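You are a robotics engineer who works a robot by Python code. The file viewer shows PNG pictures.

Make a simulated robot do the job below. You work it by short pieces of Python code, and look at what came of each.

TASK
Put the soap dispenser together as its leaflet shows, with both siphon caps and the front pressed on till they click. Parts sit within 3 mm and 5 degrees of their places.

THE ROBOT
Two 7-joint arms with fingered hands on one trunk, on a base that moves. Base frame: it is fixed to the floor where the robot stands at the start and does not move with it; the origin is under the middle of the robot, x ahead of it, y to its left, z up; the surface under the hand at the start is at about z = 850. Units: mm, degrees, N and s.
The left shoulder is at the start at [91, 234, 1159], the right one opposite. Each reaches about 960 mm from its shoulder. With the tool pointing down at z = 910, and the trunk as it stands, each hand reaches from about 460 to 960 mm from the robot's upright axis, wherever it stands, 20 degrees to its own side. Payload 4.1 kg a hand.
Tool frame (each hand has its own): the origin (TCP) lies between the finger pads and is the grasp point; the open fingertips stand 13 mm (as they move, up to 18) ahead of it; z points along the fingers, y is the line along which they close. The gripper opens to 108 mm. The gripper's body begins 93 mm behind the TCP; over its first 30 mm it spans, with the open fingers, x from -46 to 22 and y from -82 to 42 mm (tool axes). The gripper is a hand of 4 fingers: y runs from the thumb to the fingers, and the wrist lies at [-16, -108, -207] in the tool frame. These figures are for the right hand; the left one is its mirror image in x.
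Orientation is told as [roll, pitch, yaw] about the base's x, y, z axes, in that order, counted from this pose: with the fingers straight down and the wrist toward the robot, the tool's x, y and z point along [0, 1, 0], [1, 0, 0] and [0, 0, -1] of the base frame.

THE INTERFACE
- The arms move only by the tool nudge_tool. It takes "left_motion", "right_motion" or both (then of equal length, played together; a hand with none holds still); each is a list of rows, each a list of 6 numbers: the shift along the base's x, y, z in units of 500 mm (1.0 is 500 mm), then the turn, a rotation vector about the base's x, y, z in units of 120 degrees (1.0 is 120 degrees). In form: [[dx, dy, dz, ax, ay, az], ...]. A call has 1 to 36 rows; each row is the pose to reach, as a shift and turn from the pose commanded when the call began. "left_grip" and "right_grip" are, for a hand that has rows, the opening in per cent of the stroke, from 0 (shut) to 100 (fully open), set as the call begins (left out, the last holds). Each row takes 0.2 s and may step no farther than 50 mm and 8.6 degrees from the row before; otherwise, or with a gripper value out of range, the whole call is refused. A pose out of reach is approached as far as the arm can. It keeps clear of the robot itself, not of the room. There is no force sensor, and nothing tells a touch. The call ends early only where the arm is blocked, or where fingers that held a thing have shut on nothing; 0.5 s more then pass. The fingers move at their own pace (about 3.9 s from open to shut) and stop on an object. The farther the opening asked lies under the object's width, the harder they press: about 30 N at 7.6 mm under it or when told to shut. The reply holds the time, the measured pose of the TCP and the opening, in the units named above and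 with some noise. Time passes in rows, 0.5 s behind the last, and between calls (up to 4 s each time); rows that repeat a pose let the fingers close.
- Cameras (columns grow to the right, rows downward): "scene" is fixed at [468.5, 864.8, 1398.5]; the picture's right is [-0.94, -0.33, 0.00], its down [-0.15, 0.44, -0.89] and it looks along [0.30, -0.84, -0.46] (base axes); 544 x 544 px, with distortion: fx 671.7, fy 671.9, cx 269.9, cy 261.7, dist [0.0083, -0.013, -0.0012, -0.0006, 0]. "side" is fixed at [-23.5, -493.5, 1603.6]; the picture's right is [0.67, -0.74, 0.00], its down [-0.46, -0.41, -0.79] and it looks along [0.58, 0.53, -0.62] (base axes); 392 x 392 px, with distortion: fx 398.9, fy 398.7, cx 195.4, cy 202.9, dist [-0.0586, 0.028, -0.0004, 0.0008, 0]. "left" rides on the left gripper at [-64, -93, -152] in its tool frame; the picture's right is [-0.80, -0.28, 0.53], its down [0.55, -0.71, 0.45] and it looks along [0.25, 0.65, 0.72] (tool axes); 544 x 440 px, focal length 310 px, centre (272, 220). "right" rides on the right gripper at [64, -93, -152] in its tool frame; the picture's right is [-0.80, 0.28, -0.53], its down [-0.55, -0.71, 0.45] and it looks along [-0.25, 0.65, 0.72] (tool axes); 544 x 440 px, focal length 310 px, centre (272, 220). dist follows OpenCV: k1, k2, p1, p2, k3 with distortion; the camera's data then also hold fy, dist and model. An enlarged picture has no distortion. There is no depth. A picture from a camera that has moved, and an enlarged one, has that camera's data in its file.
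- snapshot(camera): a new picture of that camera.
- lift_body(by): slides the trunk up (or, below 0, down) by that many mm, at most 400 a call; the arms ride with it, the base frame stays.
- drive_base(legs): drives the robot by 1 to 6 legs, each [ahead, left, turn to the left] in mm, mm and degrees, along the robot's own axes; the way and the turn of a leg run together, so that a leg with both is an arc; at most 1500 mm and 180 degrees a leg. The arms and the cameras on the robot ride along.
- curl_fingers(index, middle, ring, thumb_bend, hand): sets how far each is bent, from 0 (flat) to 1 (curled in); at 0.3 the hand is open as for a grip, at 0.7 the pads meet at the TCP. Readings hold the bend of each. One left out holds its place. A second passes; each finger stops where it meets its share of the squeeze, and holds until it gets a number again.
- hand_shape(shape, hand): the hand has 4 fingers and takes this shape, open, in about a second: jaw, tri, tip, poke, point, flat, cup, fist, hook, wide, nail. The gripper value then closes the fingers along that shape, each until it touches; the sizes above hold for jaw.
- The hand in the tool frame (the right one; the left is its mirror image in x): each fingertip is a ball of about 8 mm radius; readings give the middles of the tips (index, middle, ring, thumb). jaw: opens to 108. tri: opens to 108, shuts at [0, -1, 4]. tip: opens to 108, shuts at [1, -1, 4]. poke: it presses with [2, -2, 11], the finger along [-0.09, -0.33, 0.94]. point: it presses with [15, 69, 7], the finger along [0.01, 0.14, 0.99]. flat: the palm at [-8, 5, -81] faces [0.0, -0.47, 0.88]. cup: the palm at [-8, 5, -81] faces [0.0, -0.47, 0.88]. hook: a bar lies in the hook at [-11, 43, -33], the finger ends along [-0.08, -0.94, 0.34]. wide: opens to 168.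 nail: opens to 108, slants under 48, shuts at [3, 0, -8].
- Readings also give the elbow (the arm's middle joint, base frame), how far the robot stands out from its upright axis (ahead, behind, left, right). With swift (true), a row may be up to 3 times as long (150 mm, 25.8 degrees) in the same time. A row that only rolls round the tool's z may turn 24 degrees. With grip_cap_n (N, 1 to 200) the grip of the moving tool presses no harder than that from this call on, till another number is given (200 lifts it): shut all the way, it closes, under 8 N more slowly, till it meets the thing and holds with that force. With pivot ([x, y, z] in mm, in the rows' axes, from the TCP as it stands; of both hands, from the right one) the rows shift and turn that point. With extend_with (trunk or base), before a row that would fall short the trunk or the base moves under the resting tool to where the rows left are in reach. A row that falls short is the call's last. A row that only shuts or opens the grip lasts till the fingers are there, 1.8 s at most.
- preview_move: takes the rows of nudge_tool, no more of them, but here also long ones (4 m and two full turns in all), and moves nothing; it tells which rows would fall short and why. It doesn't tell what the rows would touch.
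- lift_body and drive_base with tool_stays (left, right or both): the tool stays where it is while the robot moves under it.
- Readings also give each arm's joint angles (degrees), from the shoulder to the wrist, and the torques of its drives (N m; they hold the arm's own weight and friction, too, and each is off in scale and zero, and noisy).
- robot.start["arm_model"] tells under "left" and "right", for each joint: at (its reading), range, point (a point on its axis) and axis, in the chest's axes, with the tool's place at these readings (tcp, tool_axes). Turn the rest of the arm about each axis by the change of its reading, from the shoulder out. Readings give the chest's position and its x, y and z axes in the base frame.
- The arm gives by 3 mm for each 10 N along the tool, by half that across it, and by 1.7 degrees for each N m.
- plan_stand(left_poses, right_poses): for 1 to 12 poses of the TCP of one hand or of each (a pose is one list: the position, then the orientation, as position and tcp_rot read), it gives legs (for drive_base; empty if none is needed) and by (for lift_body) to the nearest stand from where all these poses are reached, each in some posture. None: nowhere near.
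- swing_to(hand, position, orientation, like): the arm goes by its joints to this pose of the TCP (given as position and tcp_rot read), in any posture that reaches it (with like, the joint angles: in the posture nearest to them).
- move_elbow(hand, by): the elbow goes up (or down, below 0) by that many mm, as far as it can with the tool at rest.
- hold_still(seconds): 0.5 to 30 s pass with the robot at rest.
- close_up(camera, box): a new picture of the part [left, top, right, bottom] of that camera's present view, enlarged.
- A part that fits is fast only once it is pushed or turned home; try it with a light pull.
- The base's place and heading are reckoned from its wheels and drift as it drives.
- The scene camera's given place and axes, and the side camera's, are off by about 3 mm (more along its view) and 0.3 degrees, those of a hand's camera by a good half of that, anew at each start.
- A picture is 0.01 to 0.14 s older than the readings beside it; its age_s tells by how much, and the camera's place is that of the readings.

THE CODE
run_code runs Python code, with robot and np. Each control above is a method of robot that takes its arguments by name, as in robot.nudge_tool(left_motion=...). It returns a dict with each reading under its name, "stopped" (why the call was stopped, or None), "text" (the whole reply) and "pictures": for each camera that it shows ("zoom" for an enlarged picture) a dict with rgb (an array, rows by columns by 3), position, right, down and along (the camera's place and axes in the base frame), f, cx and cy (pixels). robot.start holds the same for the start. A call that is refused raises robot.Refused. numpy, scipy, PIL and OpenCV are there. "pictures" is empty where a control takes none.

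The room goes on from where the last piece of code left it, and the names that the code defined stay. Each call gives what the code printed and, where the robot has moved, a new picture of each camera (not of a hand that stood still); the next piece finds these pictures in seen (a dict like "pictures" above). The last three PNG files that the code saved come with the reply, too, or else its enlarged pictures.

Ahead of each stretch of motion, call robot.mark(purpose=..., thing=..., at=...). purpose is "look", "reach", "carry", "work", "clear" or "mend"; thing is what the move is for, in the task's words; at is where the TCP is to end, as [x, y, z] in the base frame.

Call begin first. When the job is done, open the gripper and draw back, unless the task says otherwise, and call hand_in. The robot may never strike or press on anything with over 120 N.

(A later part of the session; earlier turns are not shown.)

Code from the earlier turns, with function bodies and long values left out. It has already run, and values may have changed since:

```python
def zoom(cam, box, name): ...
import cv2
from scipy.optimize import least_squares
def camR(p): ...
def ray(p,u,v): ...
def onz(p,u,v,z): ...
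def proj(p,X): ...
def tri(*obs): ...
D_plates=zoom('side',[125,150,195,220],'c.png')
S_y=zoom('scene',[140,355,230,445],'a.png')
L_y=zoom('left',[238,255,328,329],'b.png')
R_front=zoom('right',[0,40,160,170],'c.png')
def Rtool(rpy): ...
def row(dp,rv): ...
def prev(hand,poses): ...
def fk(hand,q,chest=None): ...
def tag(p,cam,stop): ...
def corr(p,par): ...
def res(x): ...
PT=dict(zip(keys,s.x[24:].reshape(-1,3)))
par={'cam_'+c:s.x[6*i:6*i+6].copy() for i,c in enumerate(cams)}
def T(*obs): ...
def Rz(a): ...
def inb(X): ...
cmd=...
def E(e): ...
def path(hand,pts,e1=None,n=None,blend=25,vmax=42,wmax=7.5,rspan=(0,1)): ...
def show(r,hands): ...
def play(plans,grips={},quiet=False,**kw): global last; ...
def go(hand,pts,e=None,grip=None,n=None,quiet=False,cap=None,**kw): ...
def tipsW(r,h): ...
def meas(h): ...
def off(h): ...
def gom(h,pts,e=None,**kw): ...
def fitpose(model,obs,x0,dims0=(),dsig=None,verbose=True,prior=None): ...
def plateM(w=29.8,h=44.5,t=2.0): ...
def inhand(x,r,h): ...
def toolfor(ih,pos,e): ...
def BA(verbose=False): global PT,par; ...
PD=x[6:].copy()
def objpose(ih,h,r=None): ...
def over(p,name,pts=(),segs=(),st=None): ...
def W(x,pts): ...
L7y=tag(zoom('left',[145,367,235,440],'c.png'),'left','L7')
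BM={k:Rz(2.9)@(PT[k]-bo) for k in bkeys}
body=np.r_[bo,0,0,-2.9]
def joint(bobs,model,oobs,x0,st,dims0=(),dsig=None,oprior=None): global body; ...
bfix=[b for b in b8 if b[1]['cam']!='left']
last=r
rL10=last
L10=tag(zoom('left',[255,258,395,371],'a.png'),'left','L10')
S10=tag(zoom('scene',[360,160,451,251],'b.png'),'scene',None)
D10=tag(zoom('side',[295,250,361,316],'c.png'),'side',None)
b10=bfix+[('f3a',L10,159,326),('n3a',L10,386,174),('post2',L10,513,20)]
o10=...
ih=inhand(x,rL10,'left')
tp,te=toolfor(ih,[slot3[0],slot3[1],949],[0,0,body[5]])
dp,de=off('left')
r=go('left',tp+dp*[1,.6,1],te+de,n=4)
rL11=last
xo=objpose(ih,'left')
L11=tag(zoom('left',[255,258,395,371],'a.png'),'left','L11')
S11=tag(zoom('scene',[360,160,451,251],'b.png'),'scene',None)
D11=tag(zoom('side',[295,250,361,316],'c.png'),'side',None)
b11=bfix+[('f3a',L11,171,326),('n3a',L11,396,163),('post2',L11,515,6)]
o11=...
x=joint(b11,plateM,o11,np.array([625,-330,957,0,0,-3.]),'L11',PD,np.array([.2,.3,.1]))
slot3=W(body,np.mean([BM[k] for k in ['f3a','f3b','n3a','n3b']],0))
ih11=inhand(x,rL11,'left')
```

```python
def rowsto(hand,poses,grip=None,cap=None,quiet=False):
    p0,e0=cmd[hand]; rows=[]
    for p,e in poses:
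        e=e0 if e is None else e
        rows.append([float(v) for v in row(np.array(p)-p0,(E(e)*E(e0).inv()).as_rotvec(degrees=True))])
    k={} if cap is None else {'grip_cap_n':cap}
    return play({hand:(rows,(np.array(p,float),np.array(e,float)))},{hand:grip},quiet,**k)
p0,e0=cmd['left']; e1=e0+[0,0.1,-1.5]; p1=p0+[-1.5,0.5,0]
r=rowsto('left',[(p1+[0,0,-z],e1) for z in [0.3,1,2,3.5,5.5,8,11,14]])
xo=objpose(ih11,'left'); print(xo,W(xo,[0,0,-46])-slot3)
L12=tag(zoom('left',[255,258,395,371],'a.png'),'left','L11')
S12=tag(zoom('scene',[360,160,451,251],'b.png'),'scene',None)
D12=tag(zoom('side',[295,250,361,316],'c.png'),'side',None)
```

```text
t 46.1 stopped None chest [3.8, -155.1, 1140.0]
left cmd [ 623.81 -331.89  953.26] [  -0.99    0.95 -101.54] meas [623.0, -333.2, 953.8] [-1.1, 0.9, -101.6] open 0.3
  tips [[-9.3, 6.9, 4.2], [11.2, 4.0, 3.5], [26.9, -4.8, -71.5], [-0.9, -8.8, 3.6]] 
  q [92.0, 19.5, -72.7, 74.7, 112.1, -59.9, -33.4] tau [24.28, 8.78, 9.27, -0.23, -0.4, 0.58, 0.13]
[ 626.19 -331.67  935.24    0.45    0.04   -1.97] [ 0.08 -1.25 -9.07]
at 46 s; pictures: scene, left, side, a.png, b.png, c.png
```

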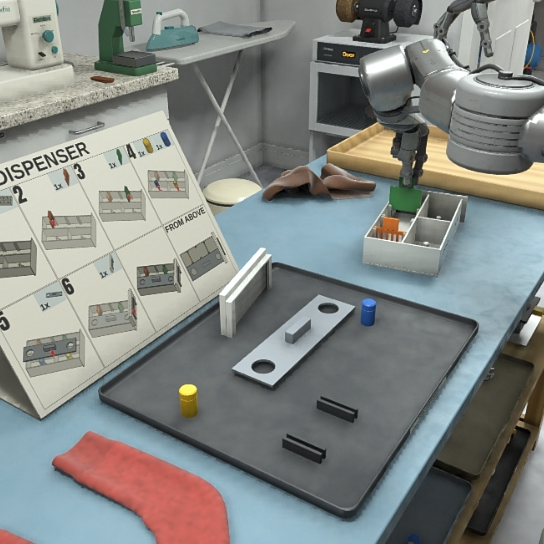

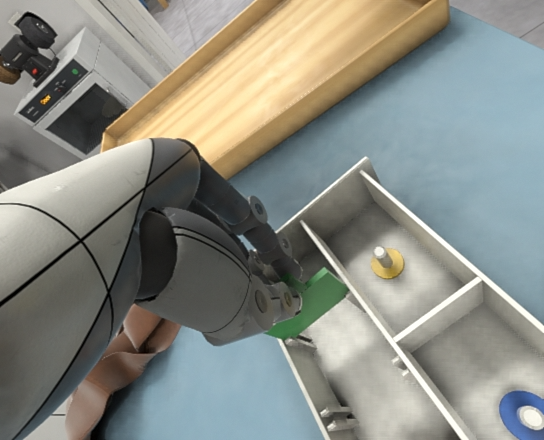

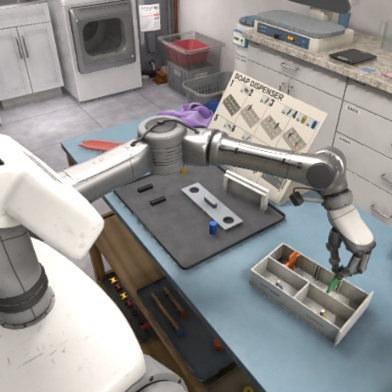

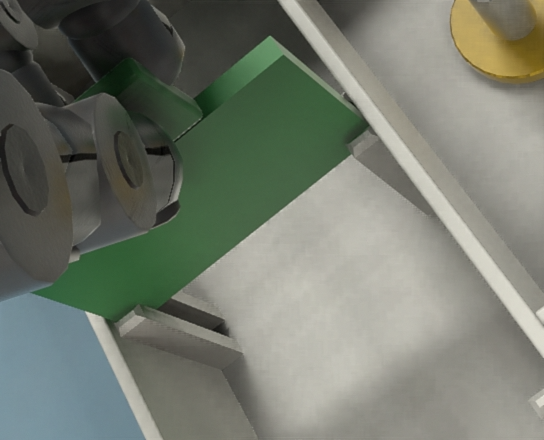

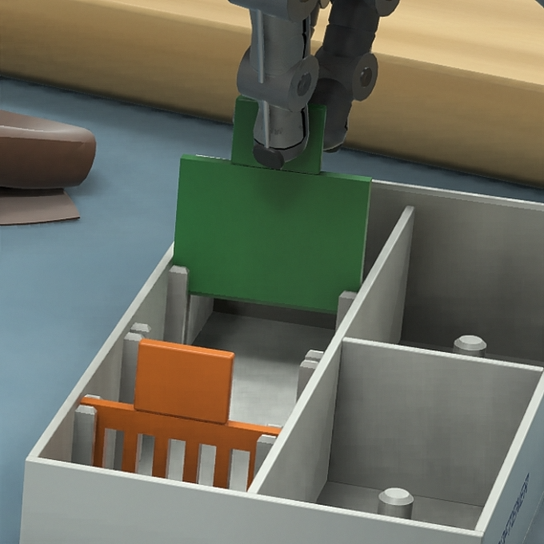

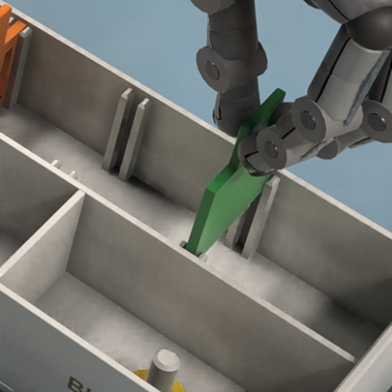

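```python
r=go('left',[623.8,-331.2,915],n=8)
xo=objpose(ih11,'left'); print(xo,W(xo,[0,0,-46])-slot3)
L12=tag(zoom('left',[235,238,375,351],'a.png'),'left','L11')
D12=tag(zoom('side',[295,250,361,316],'c.png'),'side',None)
```

```text
t 48.2 stopped None chest [4.3, -153.9, 1142.6]
left cmd [ 623.8 -331.2  915. ] [  -0.99    0.95 -101.54] meas [624.4, -331.6, 916.2] [-1.0, 0.8, -101.6] open 0.2
  tips [[-9.3, 6.9, 4.2], [11.2, 4.0, 3.5], [26.9, -4.8, -71.5], [-0.9, -8.8, 3.6]] 
  q [89.5, 18.3, -74.7, 73.9, 111.0, -57.4, -35.1] tau [20.47, 8.02, 7.05, -0.81, -0.78, 0.15, -0.09]
[ 627.62 -330.11  897.64    0.33   -0.04   -1.98] [  1.57   0.22 -46.67]
at 48 s; pictures: scene, left, side, a.png, c.png
```

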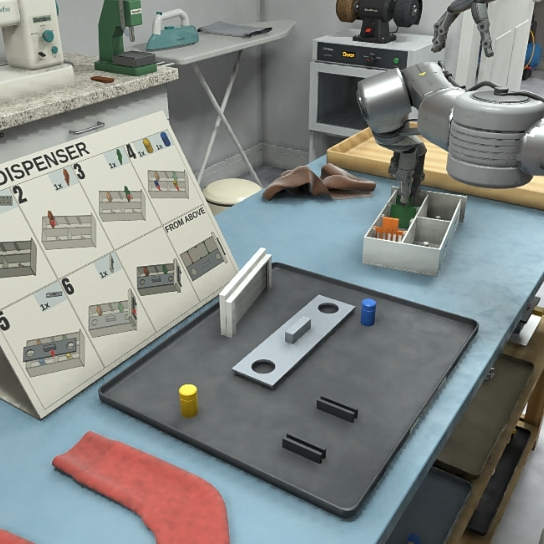

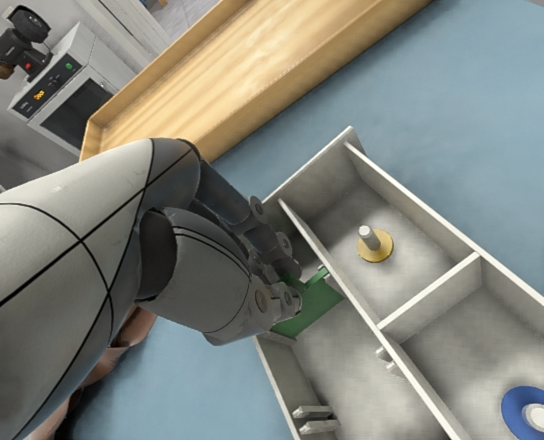

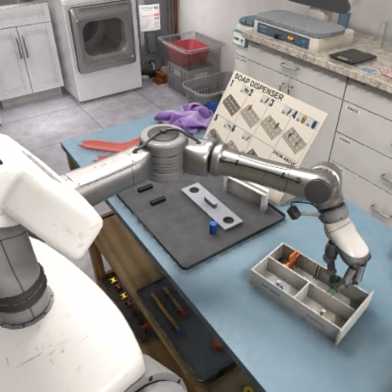

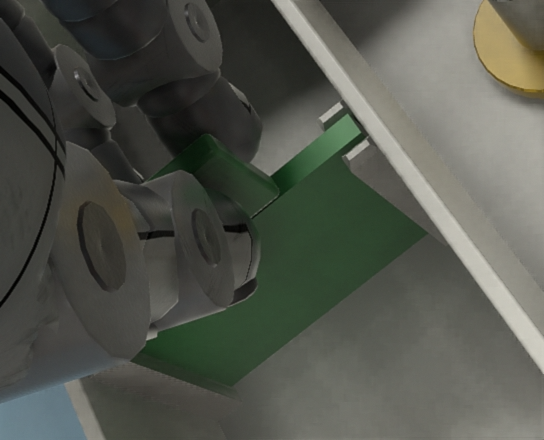

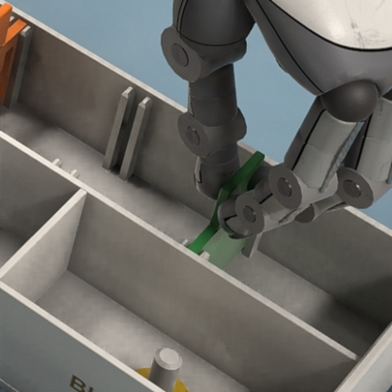

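```python
print(onz(corr(tag(robot.start['pictures']['scene'],'scene',None),par),41,419,850), onz(corr(R_front,par),368,349,850))
yc,e=T((S_y,290,205),(L_y,243,206),(D_plates,322,76),(L7y,166,314)); print(yc,e,PT['blue'])
robot.mark(purpose='clear',thing='green divider',at=[624,-331,990])
r=go('left',[624.3,-331.2,917.5],grip=20,n=3)
if last['left_opening']>12:
    robot.mark(purpose='reach',thing='yellow siphon cap',at=[float(yc[0]),float(yc[1]),886])
    pl=path('left',[[624,-331,995],[yc[0],yc[1]-1,995],[yc[0],yc[1]-1,925]],[0,0,-30],blend=20,rspan=(0.1,0.9))
    t=robot.preview_move(left_motion=pl[0])['text']; print(t)
    if t.startswith('every'):
        r=play({'left':pl},{'left':36}); rL13=last
        L13=tag(zoom('left',[245,250,365,347],'a.png'),'left','L13')
        over(L13,'b.png',[yc])
        D13=tag(zoom('side',[295,250,361,316],'c.png'),'side',None)
```

```text
[948.21 360.87 850.  ] [844.57 -43.48 850.  ]
[779.14 294.7  890.54] [0.05, 0.45, 0.26, 0.73] [617.46  23.54 889.74]
t 50.1 stopped None chest [3.9, -154.3, 1142.2]
left cmd [ 624.3 -331.2  917.5] [  -0.99    0.95 -101.54] meas [624.4, -332.5, 917.3] [-1.1, 0.9, -101.6] open 19.1
  tips [[-8.4, 16.6, 3.5], [10.3, 17.2, 4.2], [26.8, -8.7, -60.2], [0.5, -19.6, 3.8]] 
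  q [89.6, 18.3, -74.6, 73.8, 110.9, -57.6, -34.9] tau [24.73, 7.79, 9.35, -0.35, -0.39, 0.54, 0.12]
every row is in reach
left fingertips at the last pose, as now bent (base frame): [[789.0, 277.0, 920.0], [798.0, 294.0, 920.0], [785.0, 321.0, 984.0], [763.0, 304.0, 920.0]]
t 55.6 stopped None chest [4.6, -151.7, 1138.6]
left cmd [779.14 293.7  925.  ] [  0.   0. -30.] meas [779.4, 293.8, 924.8] [0.1, -0.1, -30.2] open 34.3
  tips [[-9.7, 26.6, 3.8], [10.1, 25.9, 3.7], [26.8, -8.7, -60.2], [1.9, -26.2, 2.9]] 
  q [76.5, 68.4, -79.0, 69.9, 109.6, -46.2, -18.7] tau [22.18, 11.3, 9.37, -1.31, -0.75, 0.67, 0.11]
at 56 s; pictures: scene, left, side, a.png, b.png, c.png
```

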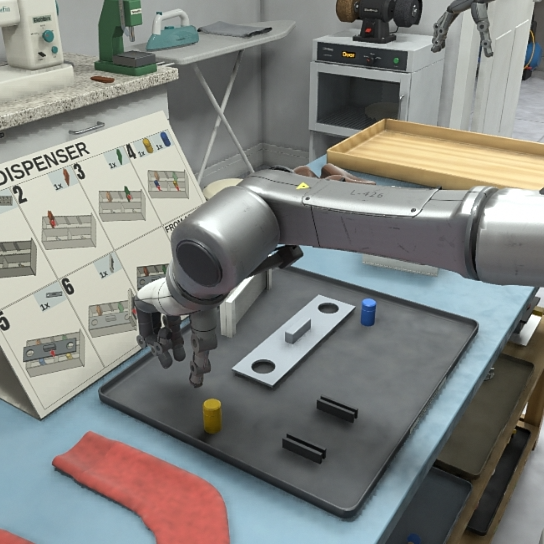

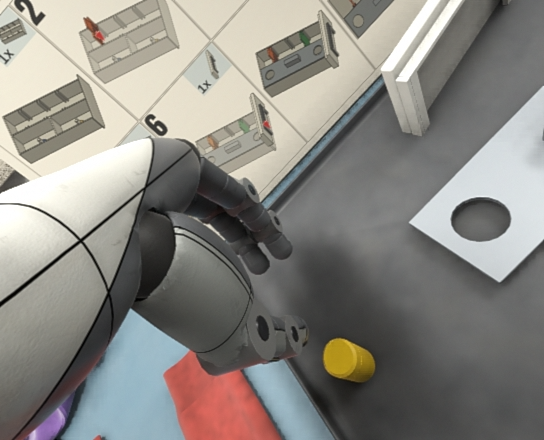

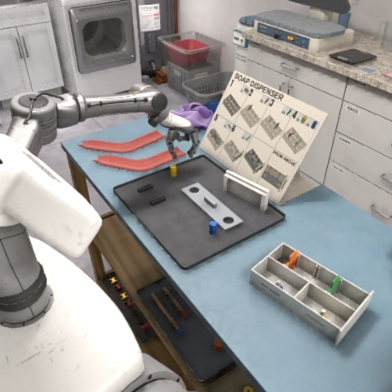

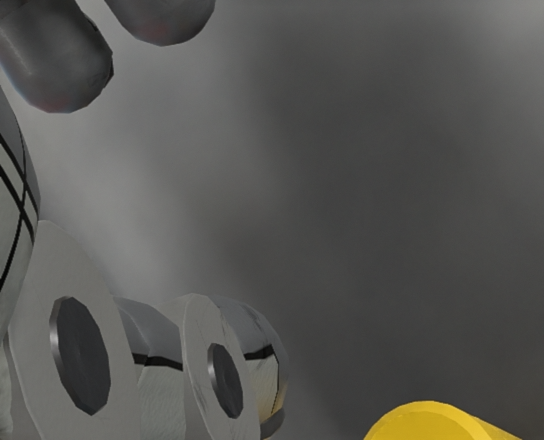

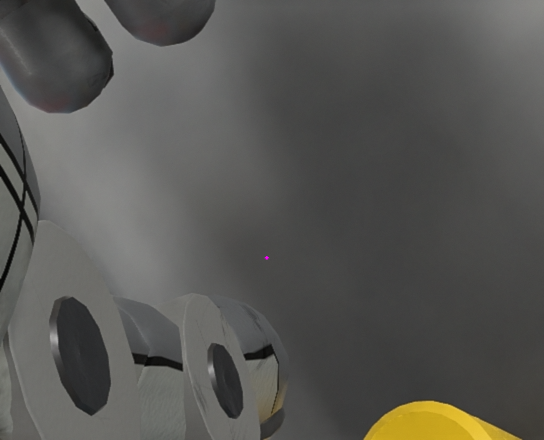

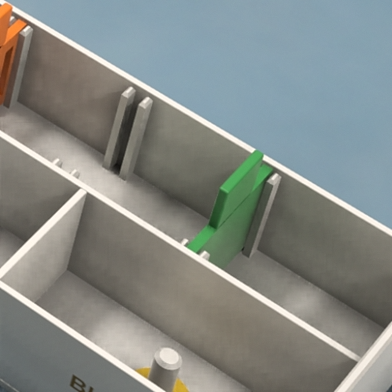

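```python
L13=tag(zoom('left',[300,318,400,399],'a.png'),'left','L13')
S13=tag(zoom('scene',[165,365,255,455],'b.png'),'scene',None)
L13b=tag(zoom('left',[344,130,544,292],'c.png'),'left','L13')
```

```text
at 56 s; pictures: a.png, b.png, c.png
```

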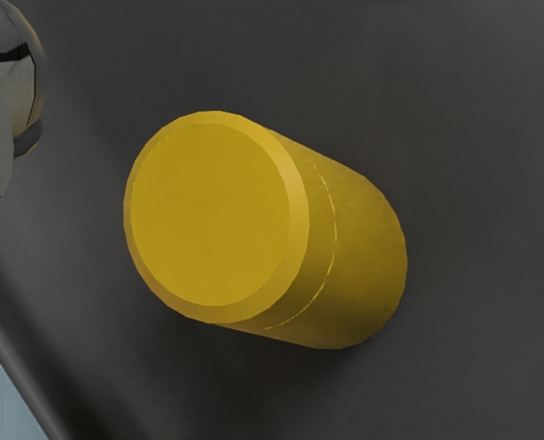

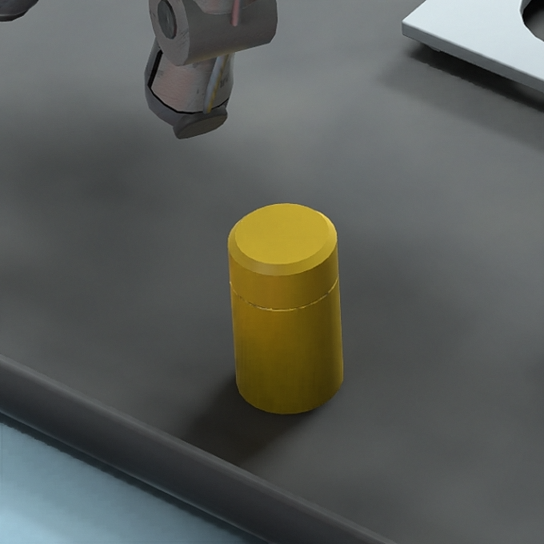

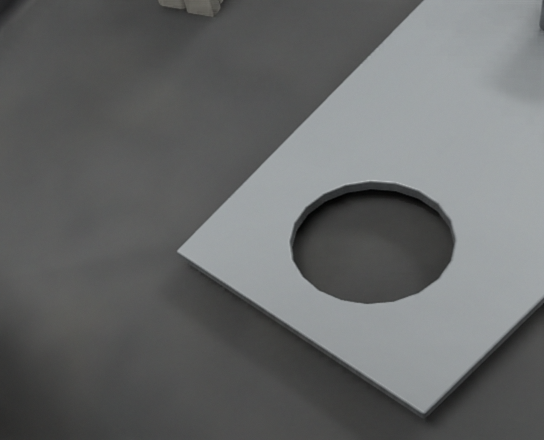

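```python
print(PT['cov1'],onz(corr(L13b,par),177,251,PT['cov1'][2]),PT['cov2'],onz(corr(L13b,par),424,413,PT['cov2'][2]), onz(corr(S13,par),402,21,PT['cov1'][2]))
yc,e=T((L13,210,214),(S13,282,234)); print(yc,e, onz(corr(L13,par),210,214,890.5),onz(corr(S13,par),282,234,890.5))
q=corr(S13,par); c=onz(q,282,234,890.5)
a=onz(q,227.5,243,889); b=onz(q,337.5,238,889); print('dia',np.linalg.norm(a-b))
o,d=ray(q,290,414); 
for z in [852,854,855,856,858]: X=onz(q,290,414,z); print(z,np.linalg.norm((X-c)[:2]))
q=corr(L13,par); a=onz(q,212,110,889); b=onz(q,219,324,889); print('dia',np.linalg.norm(a-b))
q=corr(L10,par); a=onz(q,495,20,880.3); b=onz(q,531,20,880.3); print('post top',np.linalg.norm(a-b))
q=corr(S10,par); a=onz(q,378,500,878); b=onz(q,413,503,878); print('post',np.linalg.norm(a-b))
```

```text
[759.4  207.63 864.43] [758.86 205.08 864.43] [696.98 222.89 863.91] [696.61 220.19 863.91] [759.65 207.88 864.43]
[743.36 306.58 887.24] [0.3, 0.3] [742.4  306.19 890.5 ] [741.27 310.22 890.5 ]
dia 21.16573529922556
852 7.522537327642407
854 9.75157020832925
855 10.866681635300923
856 11.98204207389565
858 14.21327548609621
dia 21.038028137732265
post top 7.129511476618826
post 10.063677414148453
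at 56 s; pictures: none, as the robot has not moved
```

```python
g=np.array([742.0,306.8,886.])-Rtool([0,0,-30])@[0.3,0.9,0]
robot.mark(purpose='reach',thing='yellow siphon cap',at=[float(v) for v in g])
r=go('left',[[g[0],g[1],915],g],blend=6,n=8)
L14=tag(zoom('left',[225,225,345,322],'a.png'),'left','L14')
S14=tag(zoom('scene',[165,365,255,455],'b.png'),'scene',None)
```

```text
t 57.6 stopped None chest [0.3, -154.2, 1140.0]
left cmd [741.07 306.99 886.  ] [  0.   0. -30.] meas [741.2, 309.5, 897.2] [0.3, 0.3, -30.2] open 36.9
  tips [[-9.7, 26.6, 3.8], [10.1, 25.9, 3.7], [26.8, -8.7, -60.2], [1.9, -26.2, 2.9]] 
  q [72.2, 73.4, -79.3, 78.0, 107.4, -42.1, -16.4] tau [10.12, 4.48, 2.4, 0.56, 0.17, -0.3, 0.03]
at 58 s; pictures: scene, left, side, a.png, b.png
```

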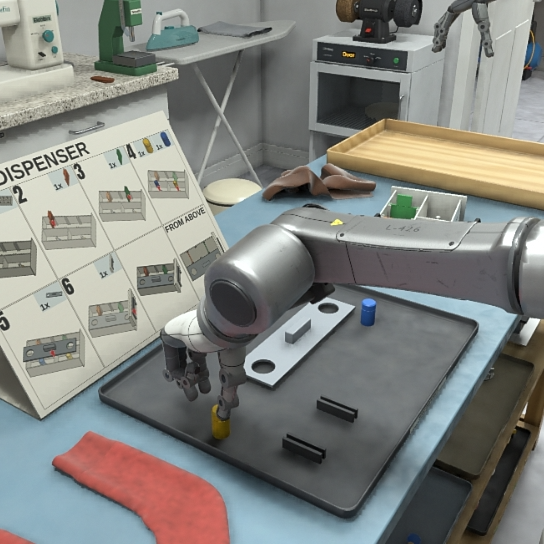

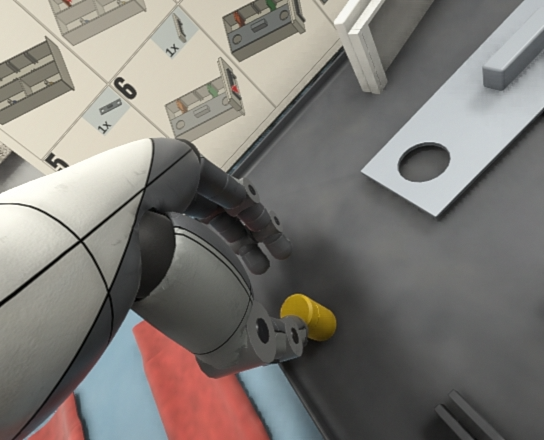

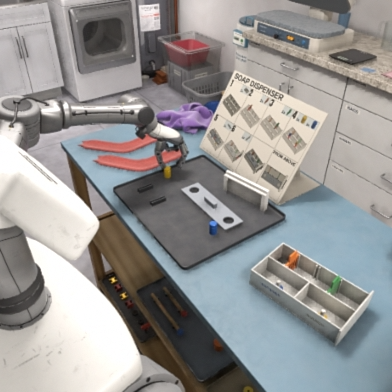

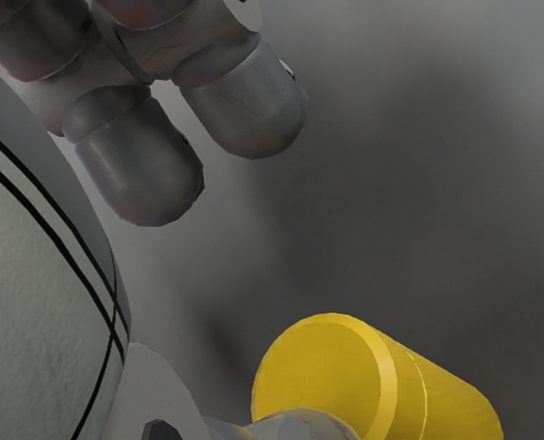

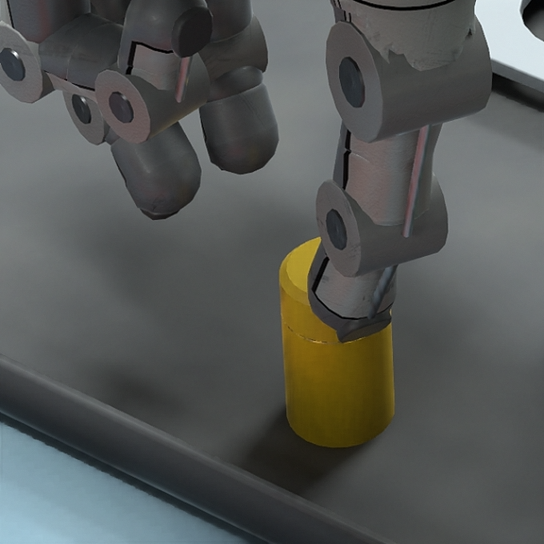

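```python
robot.mark(purpose='mend',thing='yellow siphon cap',at=[741,309,915])
r=go('left',[741,308.5,915],n=4)
L15=tag(zoom('left',[260,280,360,361],'a.png'),'left','L15')
S15=tag(zoom('scene',[165,365,255,455],'b.png'),'scene',None)
```

```text
t 58.9 stopped None chest [3.7, -152.2, 1142.1]
left cmd [741.  308.5 915. ] [  0.   0. -30.] meas [741.0, 309.6, 915.4] [0.0, 0.1, -30.1] open 34.5
  tips [[-9.7, 26.6, 3.8], [10.1, 25.9, 3.7], [26.8, -8.7, -60.2], [1.9, -26.2, 2.9]] 
  q [74.0, 74.6, -79.7, 78.9, 108.5, -43.1, -16.3] tau [20.22, 11.21, 9.48, -2.26, -0.63, 0.69, 0.08]
at 59 s; pictures: scene, left, side, a.png, b.png
```

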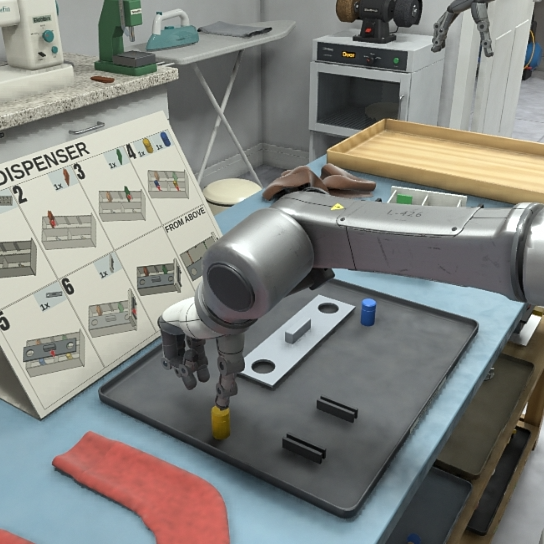

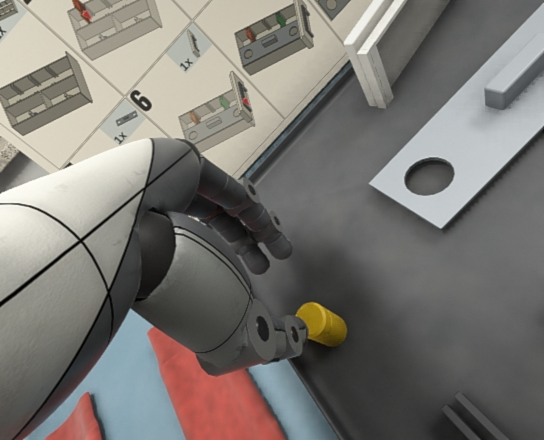

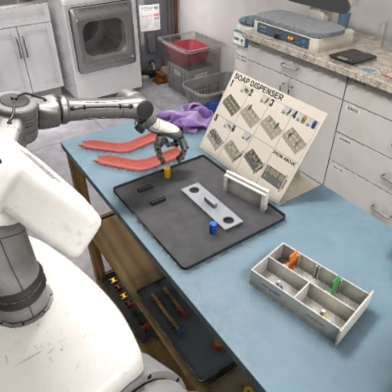

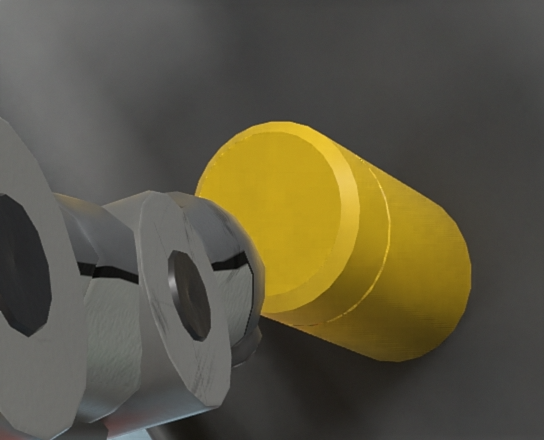

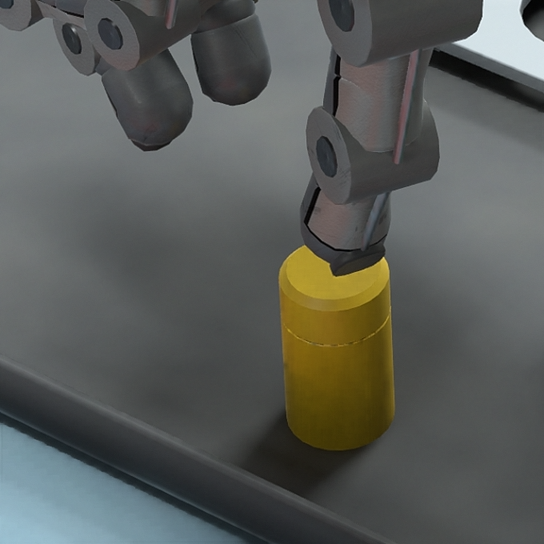

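```python
ycl=onz(corr(L15,par),268,214,890.5); ycs=onz(corr(S15,par),333,269,890.5); print(ycl,ycs)
def colmask(rgb,col):
    h=cv2.cvtColor(np.ascontiguousarray(rgb),cv2.COLOR_RGB2HSV)
    if col=='y': return (h[...,0]>18)&(h[...,0]<35)&(h[...,1]>130)&(h[...,2]>40)
    if col=='b': return (h[...,0]>102)&(h[...,0]<125)&(h[...,1]>130)&(h[...,2]>30)
z=zoom('scene',[165,365,255,455],'c.png')
c0=np.argwhere(colmask(S15['rgb'],'y')).mean(0); c1=np.argwhere(colmask(z['rgb'],'y')).mean(0); print(c0,c1)
if np.linalg.norm(c0-c1)<3:
    g=np.r_[ycl[:2]+[0,0.3],886.]-Rtool([0,0,-30])@[0.3,0.9,0]
    robot.mark(purpose='reach',thing='yellow siphon cap',at=[float(v) for v in g])
    r=go('left',[[g[0],g[1],913],g],blend=3,n=8,grip=42)
    L14=tag(zoom('left',[225,225,345,322],'a.png'),'left','L14')
    S14=tag(zoom('scene',[165,365,255,455],'b.png'),'scene',None)
```

```text
[725.62 314.44 890.5 ] [727.91 316.39 890.5 ]
[351.55 336.01] [351.56 336.02]
t 61.4 stopped None chest [3.4, -152.2, 1142.1]
left cmd [724.69 314.93 886.  ] [  0.   0. -30.] meas [723.9, 316.3, 886.4] [-0.1, 0.1, -30.1] open 40.4
  tips [[-8.9, 27.7, 5.0], [9.5, 27.0, 4.7], [26.8, -8.7, -60.2], [2.1, -29.2, 2.4]] 
  q [70.5, 76.3, -79.8, 82.1, 107.2, -39.7, -15.9] tau [19.99, 11.69, 9.67, -1.52, -0.79, 0.74, 0.15]
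at 61 s; pictures: scene, left, side, c.png, a.png, b.png
```

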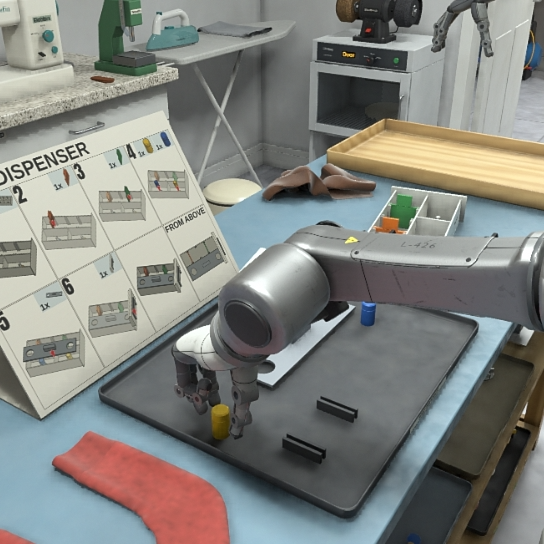

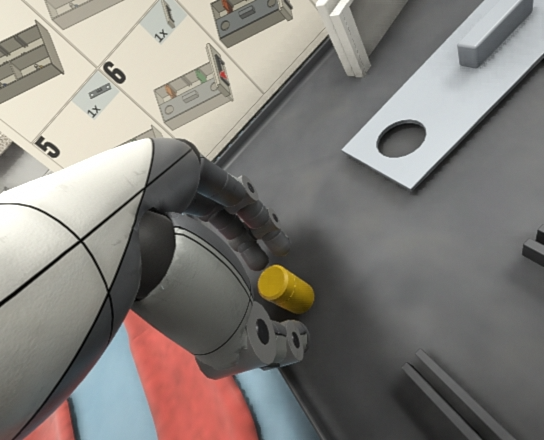

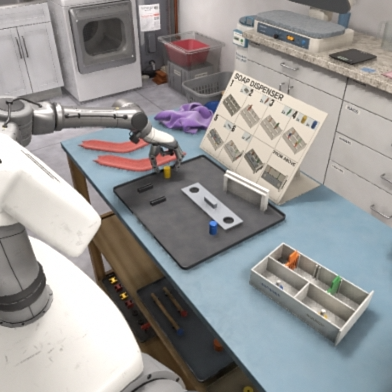

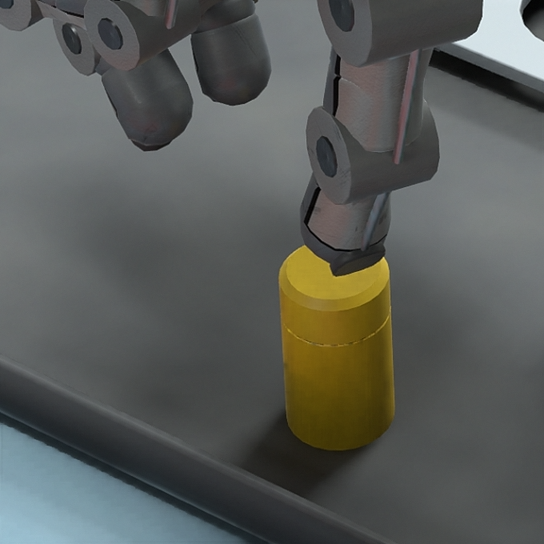

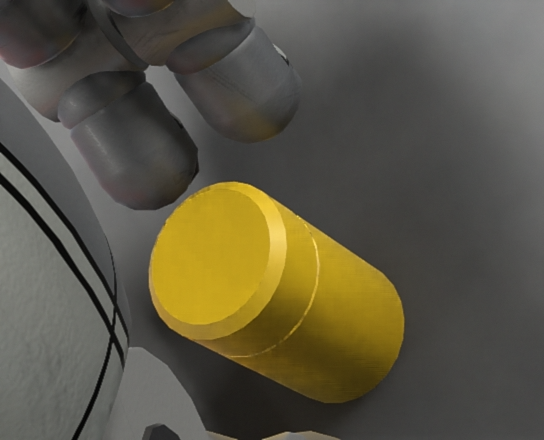

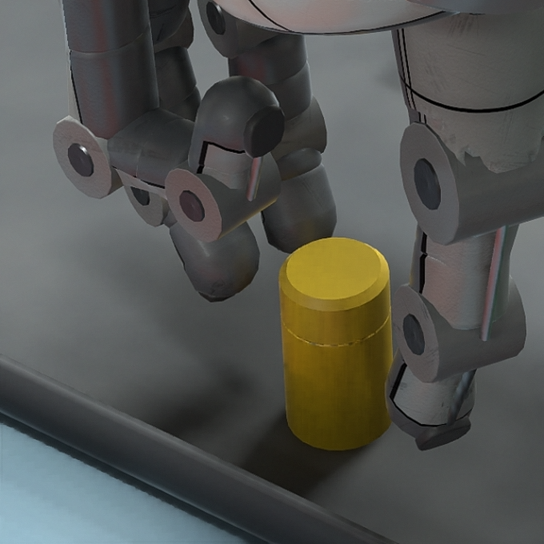

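```python
X=onz(corr(L14,par),211,256,890.5); p,e=meas('left'); loc=Rtool(e).T@(X-p); print(X,loc)
d=Rtool(e)@np.array([loc[0]-0.3,loc[1]-0.9,0])
r=go('left',cmd['left'][0]+np.clip(d,-2.5,2.5)*[.8,.8,0],grip=0,cap=10,n=5); rL16=last
L16=tag(zoom('left',[225,225,345,322],'a.png'),'left','L16')
S16=tag(zoom('scene',[165,365,255,455],'b.png'),'scene',None)
```

```text
[725.58 314.57 890.5 ] [-0.66  2.31 -4.1 ]
t 64.3 stopped None chest [3.4, -152.2, 1142.1]
left cmd [725.28 313.7  886.  ] [  0.   0. -30.] meas [724.1, 312.1, 886.3] [-0.1, 0.1, -30.1] open 14.0
  tips [[-8.7, 13.6, 4.4], [9.3, 13.2, 3.9], [27.2, -4.1, -70.3], [-0.3, -15.3, 2.6]] 
  q [70.6, 76.2, -79.9, 82.3, 106.9, -39.6, -15.6] tau [18.97, 12.24, 9.43, -1.83, -0.73, 0.75, 0.13]
at 64 s; pictures: scene, left, side, a.png, b.png
```

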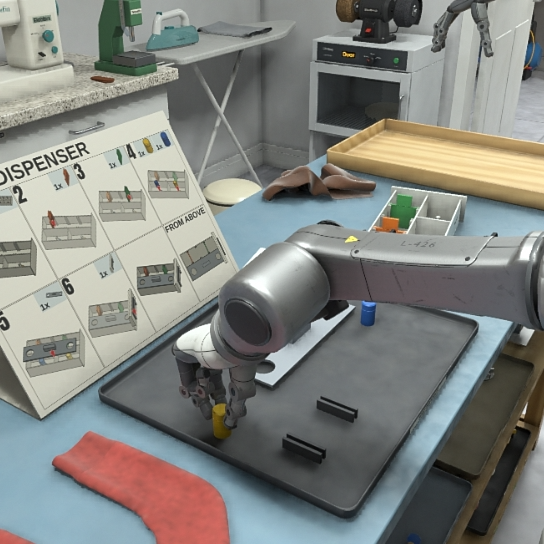

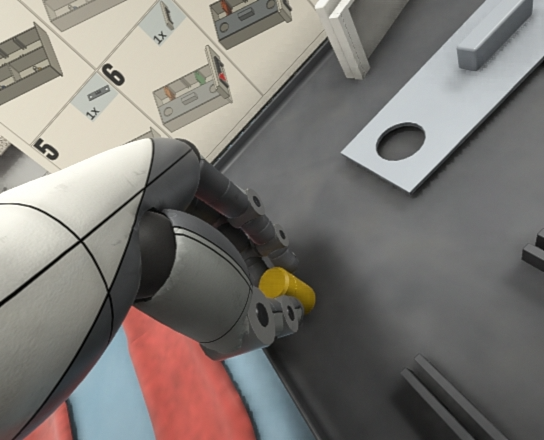

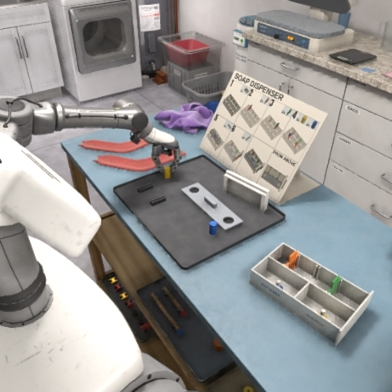

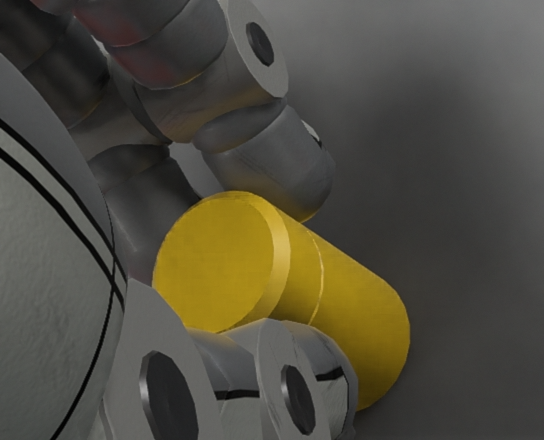

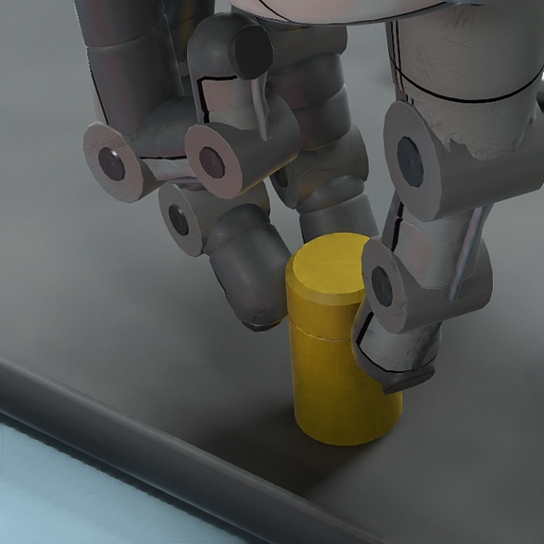

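```python
post2=W(body,BM['post2']); print(post2)
robot.mark(purpose='carry',thing='yellow siphon cap',at=[float(post2[0]),float(post2[1]),886])
tx,ty=post2[0]+0.5,post2[1]-2
pl=path('left',[[725,313,975],[tx,ty,975],[tx,ty,921]],[0,0,-92.9],blend=18,rspan=(0.08,0.85))
t=robot.preview_move(left_motion=pl[0]+[pl[0][-1][:2]+[pl[0][-1][2]-0.09]+pl[0][-1][3:]])['text']; print(t)
if t.startswith('every'):
    r=play({'left':pl}); rL17=last
    L17=tag(zoom('left',[240,240,360,337],'a.png'),'left','L17')
    S17=tag(zoom('scene',[390,160,481,251],'b.png'),'scene',None)
    D17=tag(zoom('side',[292,268,358,334],'c.png'),'side',None)
```

```text
[ 561.54 -341.4   880.37]
every row is in reach
left fingertips at the last pose, as now bent (base frame): [[552.0, -357.0, 871.0], [571.0, -358.0, 871.0], [589.0, -341.0, 946.0], [562.0, -329.0, 872.0]]
t 71.0 stopped None chest [2.1, -154.8, 1138.6]
left cmd [ 562.04 -343.4   921.  ] [  0.    0.  -92.9] meas [560.6, -342.6, 918.4] [-0.1, -0.1, -92.9] open 13.7
  tips [[-9.9, 13.6, 3.4], [9.3, 13.2, 3.9], [27.2, -4.1, -70.3], [-0.3, -15.3, 2.6]] 
  q [91.5, 24.3, -81.3, 95.3, 96.4, -44.4, -6.0] tau [22.79, 7.73, 9.6, -0.73, -0.84, 0.73, 0.12]
at 71 s; pictures: scene, left, side, a.png, b.png, c.png
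```

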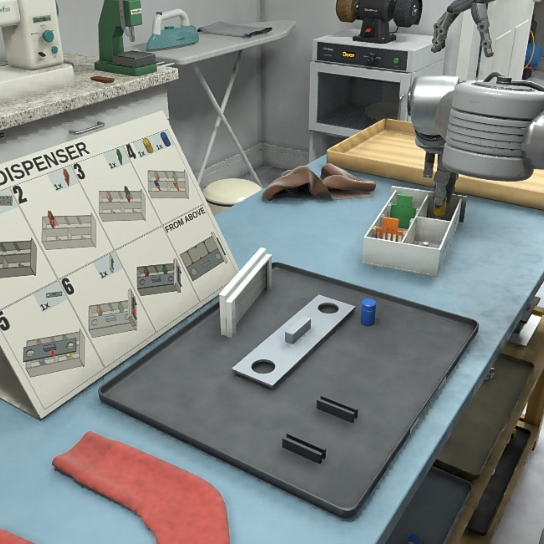

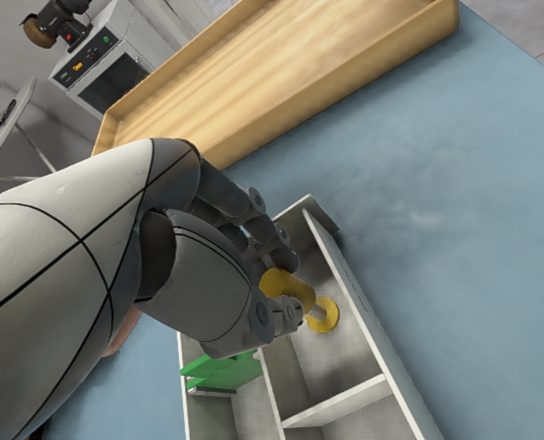

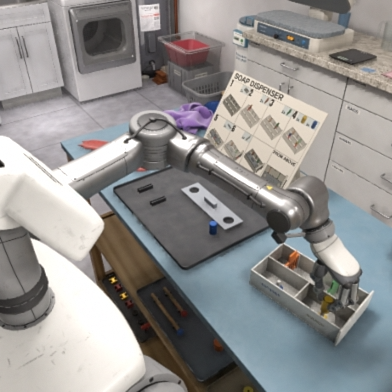

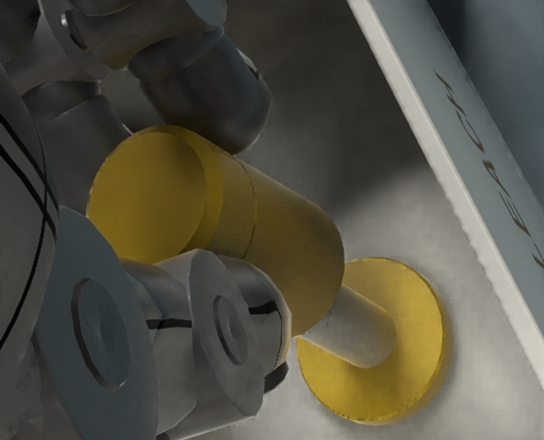

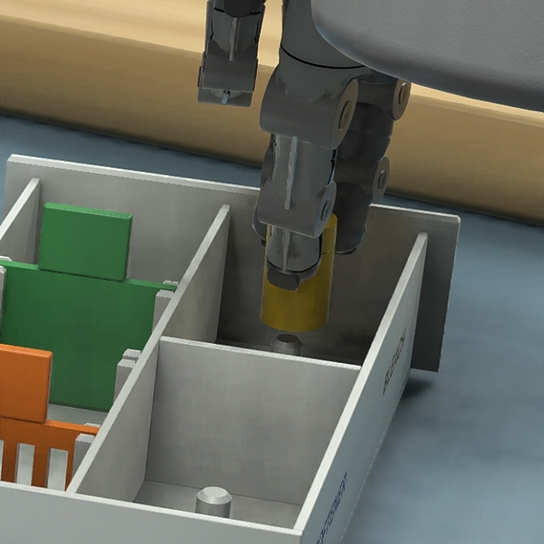

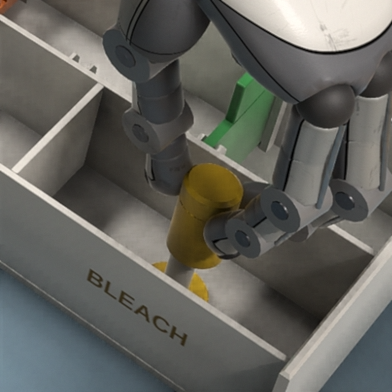

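```python
th=np.linspace(0,2*np.pi,72,endpoint=False)
def rings(rz): return np.concatenate([np.c_[r*np.cos(th),r*np.sin(th),np.full(len(th),z)] for r,z in rz])
from scipy.spatial import ConvexHull
def hulld(uv,pts):
    eq=ConvexHull(uv).equations; return (np.array(pts,float)@eq[:,:2].T+eq[:,2]).max(1)
def capM(r=10.5,h=36): return rings([(r-1.5,0),(r,-1.5),(r,-h)])
POSTM=rings([(3.5,0),(5,-1.5),(5,-26)])
def capfit(bobs,sil,tops,postsil,pk,x0,st,dims=(10.5,36),dsig=(.1,.5)):
    global body
    def res(x):
        pp=dict(par); pp['st_'+st]=x[3:9]; b=body.copy(); b[[0,1,5]]=x[:3]; pc={}
        def C(p):
            if id(p) not in pc: pc[id(p)]=corr(p,pp)
            return pc[id(p)]
        out=[proj(C(p),W(b,BM[k]))[0]-[u,v] for k,p,u,v in bobs]
        xo=np.r_[x[9:14],0]
        for p,pts in sil: out.append(hulld(proj(C(p),W(xo,capM(*x[14:16]))),pts))
        for p,u,v in tops: out.append((proj(C(p),xo[:3])[0]-[u,v])/2)
        for p,pts in postsil: out.append(hulld(proj(C(p),W(b,POSTM+BM[pk])),pts))
        out.append((x[3:9]-ST0)/[1,1,1,.15,.15,.15]); out.append((x[14:16]-dims)/dsig); out.append((x[9:14]-x0)/30)
        return np.concatenate(out)
    s=least_squares(res,np.r_[body[[0,1,5]],ST0,x0,dims],loss='soft_l1',f_scale=1.5)
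    body[[0,1,5]]=s.x[:3]; par['st_'+st]=s.x[3:9].copy()
    xo=np.r_[s.x[9:14],0]
    print('body',body,'stop',s.x[3:9],'\ncap',s.x[9:],'rms',np.sqrt(np.mean(s.fun**2)),'max',np.abs(s.fun).max())
    print('cap bottom - post top',W(xo,[0,0,-s.x[15]])-W(body,BM[pk]))
    return xo,s.x[14:16]
def hullsegs(p,X):
    uv=proj(corr(p,par),X); v=ConvexHull(uv).vertices; return [(X[a],X[b]) for a,b in zip(v,np.roll(v,1))]
ST0=np.array([0,1.3,-1.3,0,0,0.])
b17=[('post2',S17,286,339),('post1',S17,214,492),('flange_far',S17,10,155),('flange_near',S17,460,215),('post2',D13,168,357),('body_T',D13,83,187),('body_T',D17,100,83)]
sil=[(L17,[(87,210),(100,168),(135,134),(165,125),(200,136),(260,171),(310,201),(335,228),(345,260),(337,298),(315,324)]),
(S17,[(261,315),(264,262),(328,318),(337,220),(294,331)]),
(D17,[(167,240),(188,175),(243,190),(215,162),(200,269)])]
xc,cd=capfit(b17,sil,[(L17,148,197),(D17,216,183)],[(L17,[(345,285),(382,307),(305,338),(355,365)])],'post2',np.array([560,-341,922,0,0.]),'L17')
for p,n in [(L17,'a.png'),(S17,'b.png'),(D17,'c.png')]:
    over(p,n,segs=hullsegs(p,W(xc,capM(*cd)))+hullsegs(p,W(body,POSTM+BM['post2'])))
```

```text
body [ 603.41 -163.3   901.06    0.      0.     -2.81] stop [-0.61  1.25 -1.88 -0.02 -0.02  0.01] 
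cap [ 563.11 -344.67  922.74   -0.77    1.64   10.43   36.14] rms 0.8875169617341337 max 2.4478731189049654
cap bottom - post top [-0.54 -3.75  6.24]
at 71 s; pictures: a.png, b.png, c.png
```

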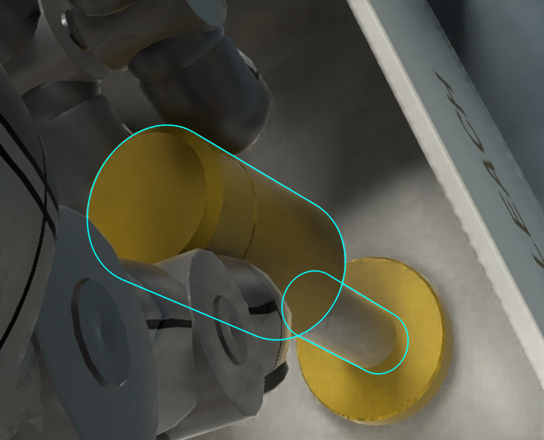

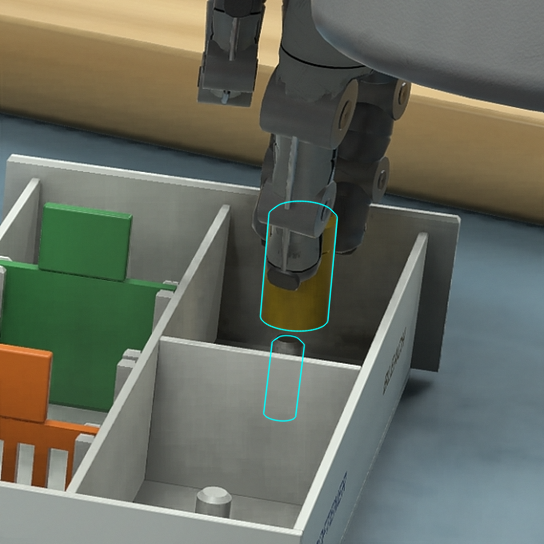

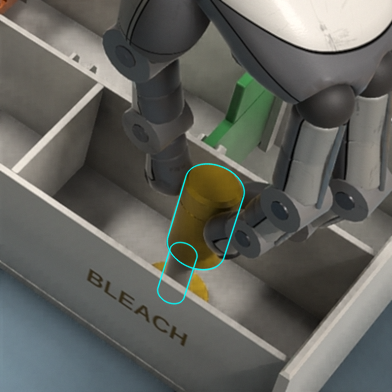

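```python
ihc=inhand(xc,rL17,'left'); post2=W(body,BM['post2'])
tp,te=toolfor(ihc,post2+[0,0,39.5],[0,0,0]); dp,de=off('left'); print(tp,te,dp,de)
r=go('left',tp+dp*[.7,.3,.5],te+de*.5,n=4); rL18=last
xo=objpose(ihc,'left'); print(xo,W(xo,[0,0,-36])-post2)
L18=tag(zoom('left',[240,240,360,337],'a.png'),'left','L17')
S18=tag(zoom('scene',[390,160,481,251],'b.png'),'scene',None)
D18=tag(zoom('side',[292,268,358,334],'c.png'),'side',None)
for p,n in [(L18,'a.png'),(S18,'b.png'),(D18,'c.png')]:
    over(p,n,segs=hullsegs(p,W(xo,capM(*cd)))+hullsegs(p,W(body,POSTM+BM['post2'])))
```

```text
[ 560.23 -339.28  915.49] [  1.5    0.75 -92.9 ] [ 1.44 -0.8   2.6 ] [0.1 0.1 0. ]
t 72.3 stopped None chest [2.1, -154.8, 1138.6]
left cmd [ 561.24 -339.52  916.79] [  1.55   0.8  -92.9 ] meas [560.2, -339.9, 916.8] [1.5, 0.7, -92.8] open 13.7
  tips [[-9.9, 13.6, 3.4], [9.3, 13.2, 3.9], [27.2, -4.1, -70.3], [-0.3, -15.3, 2.6]] 
  q [92.0, 24.8, -82.6, 97.1, 93.6, -43.8, -3.9] tau [22.19, 7.24, 10.39, -1.53, -0.8, 0.7, 0.08]
[ 562.59 -342.02  921.18   -0.05   -0.      0.1 ] [-0.02 -0.64  4.81]
at 72 s; pictures: scene, left, side, a.png, b.png, c.png
```

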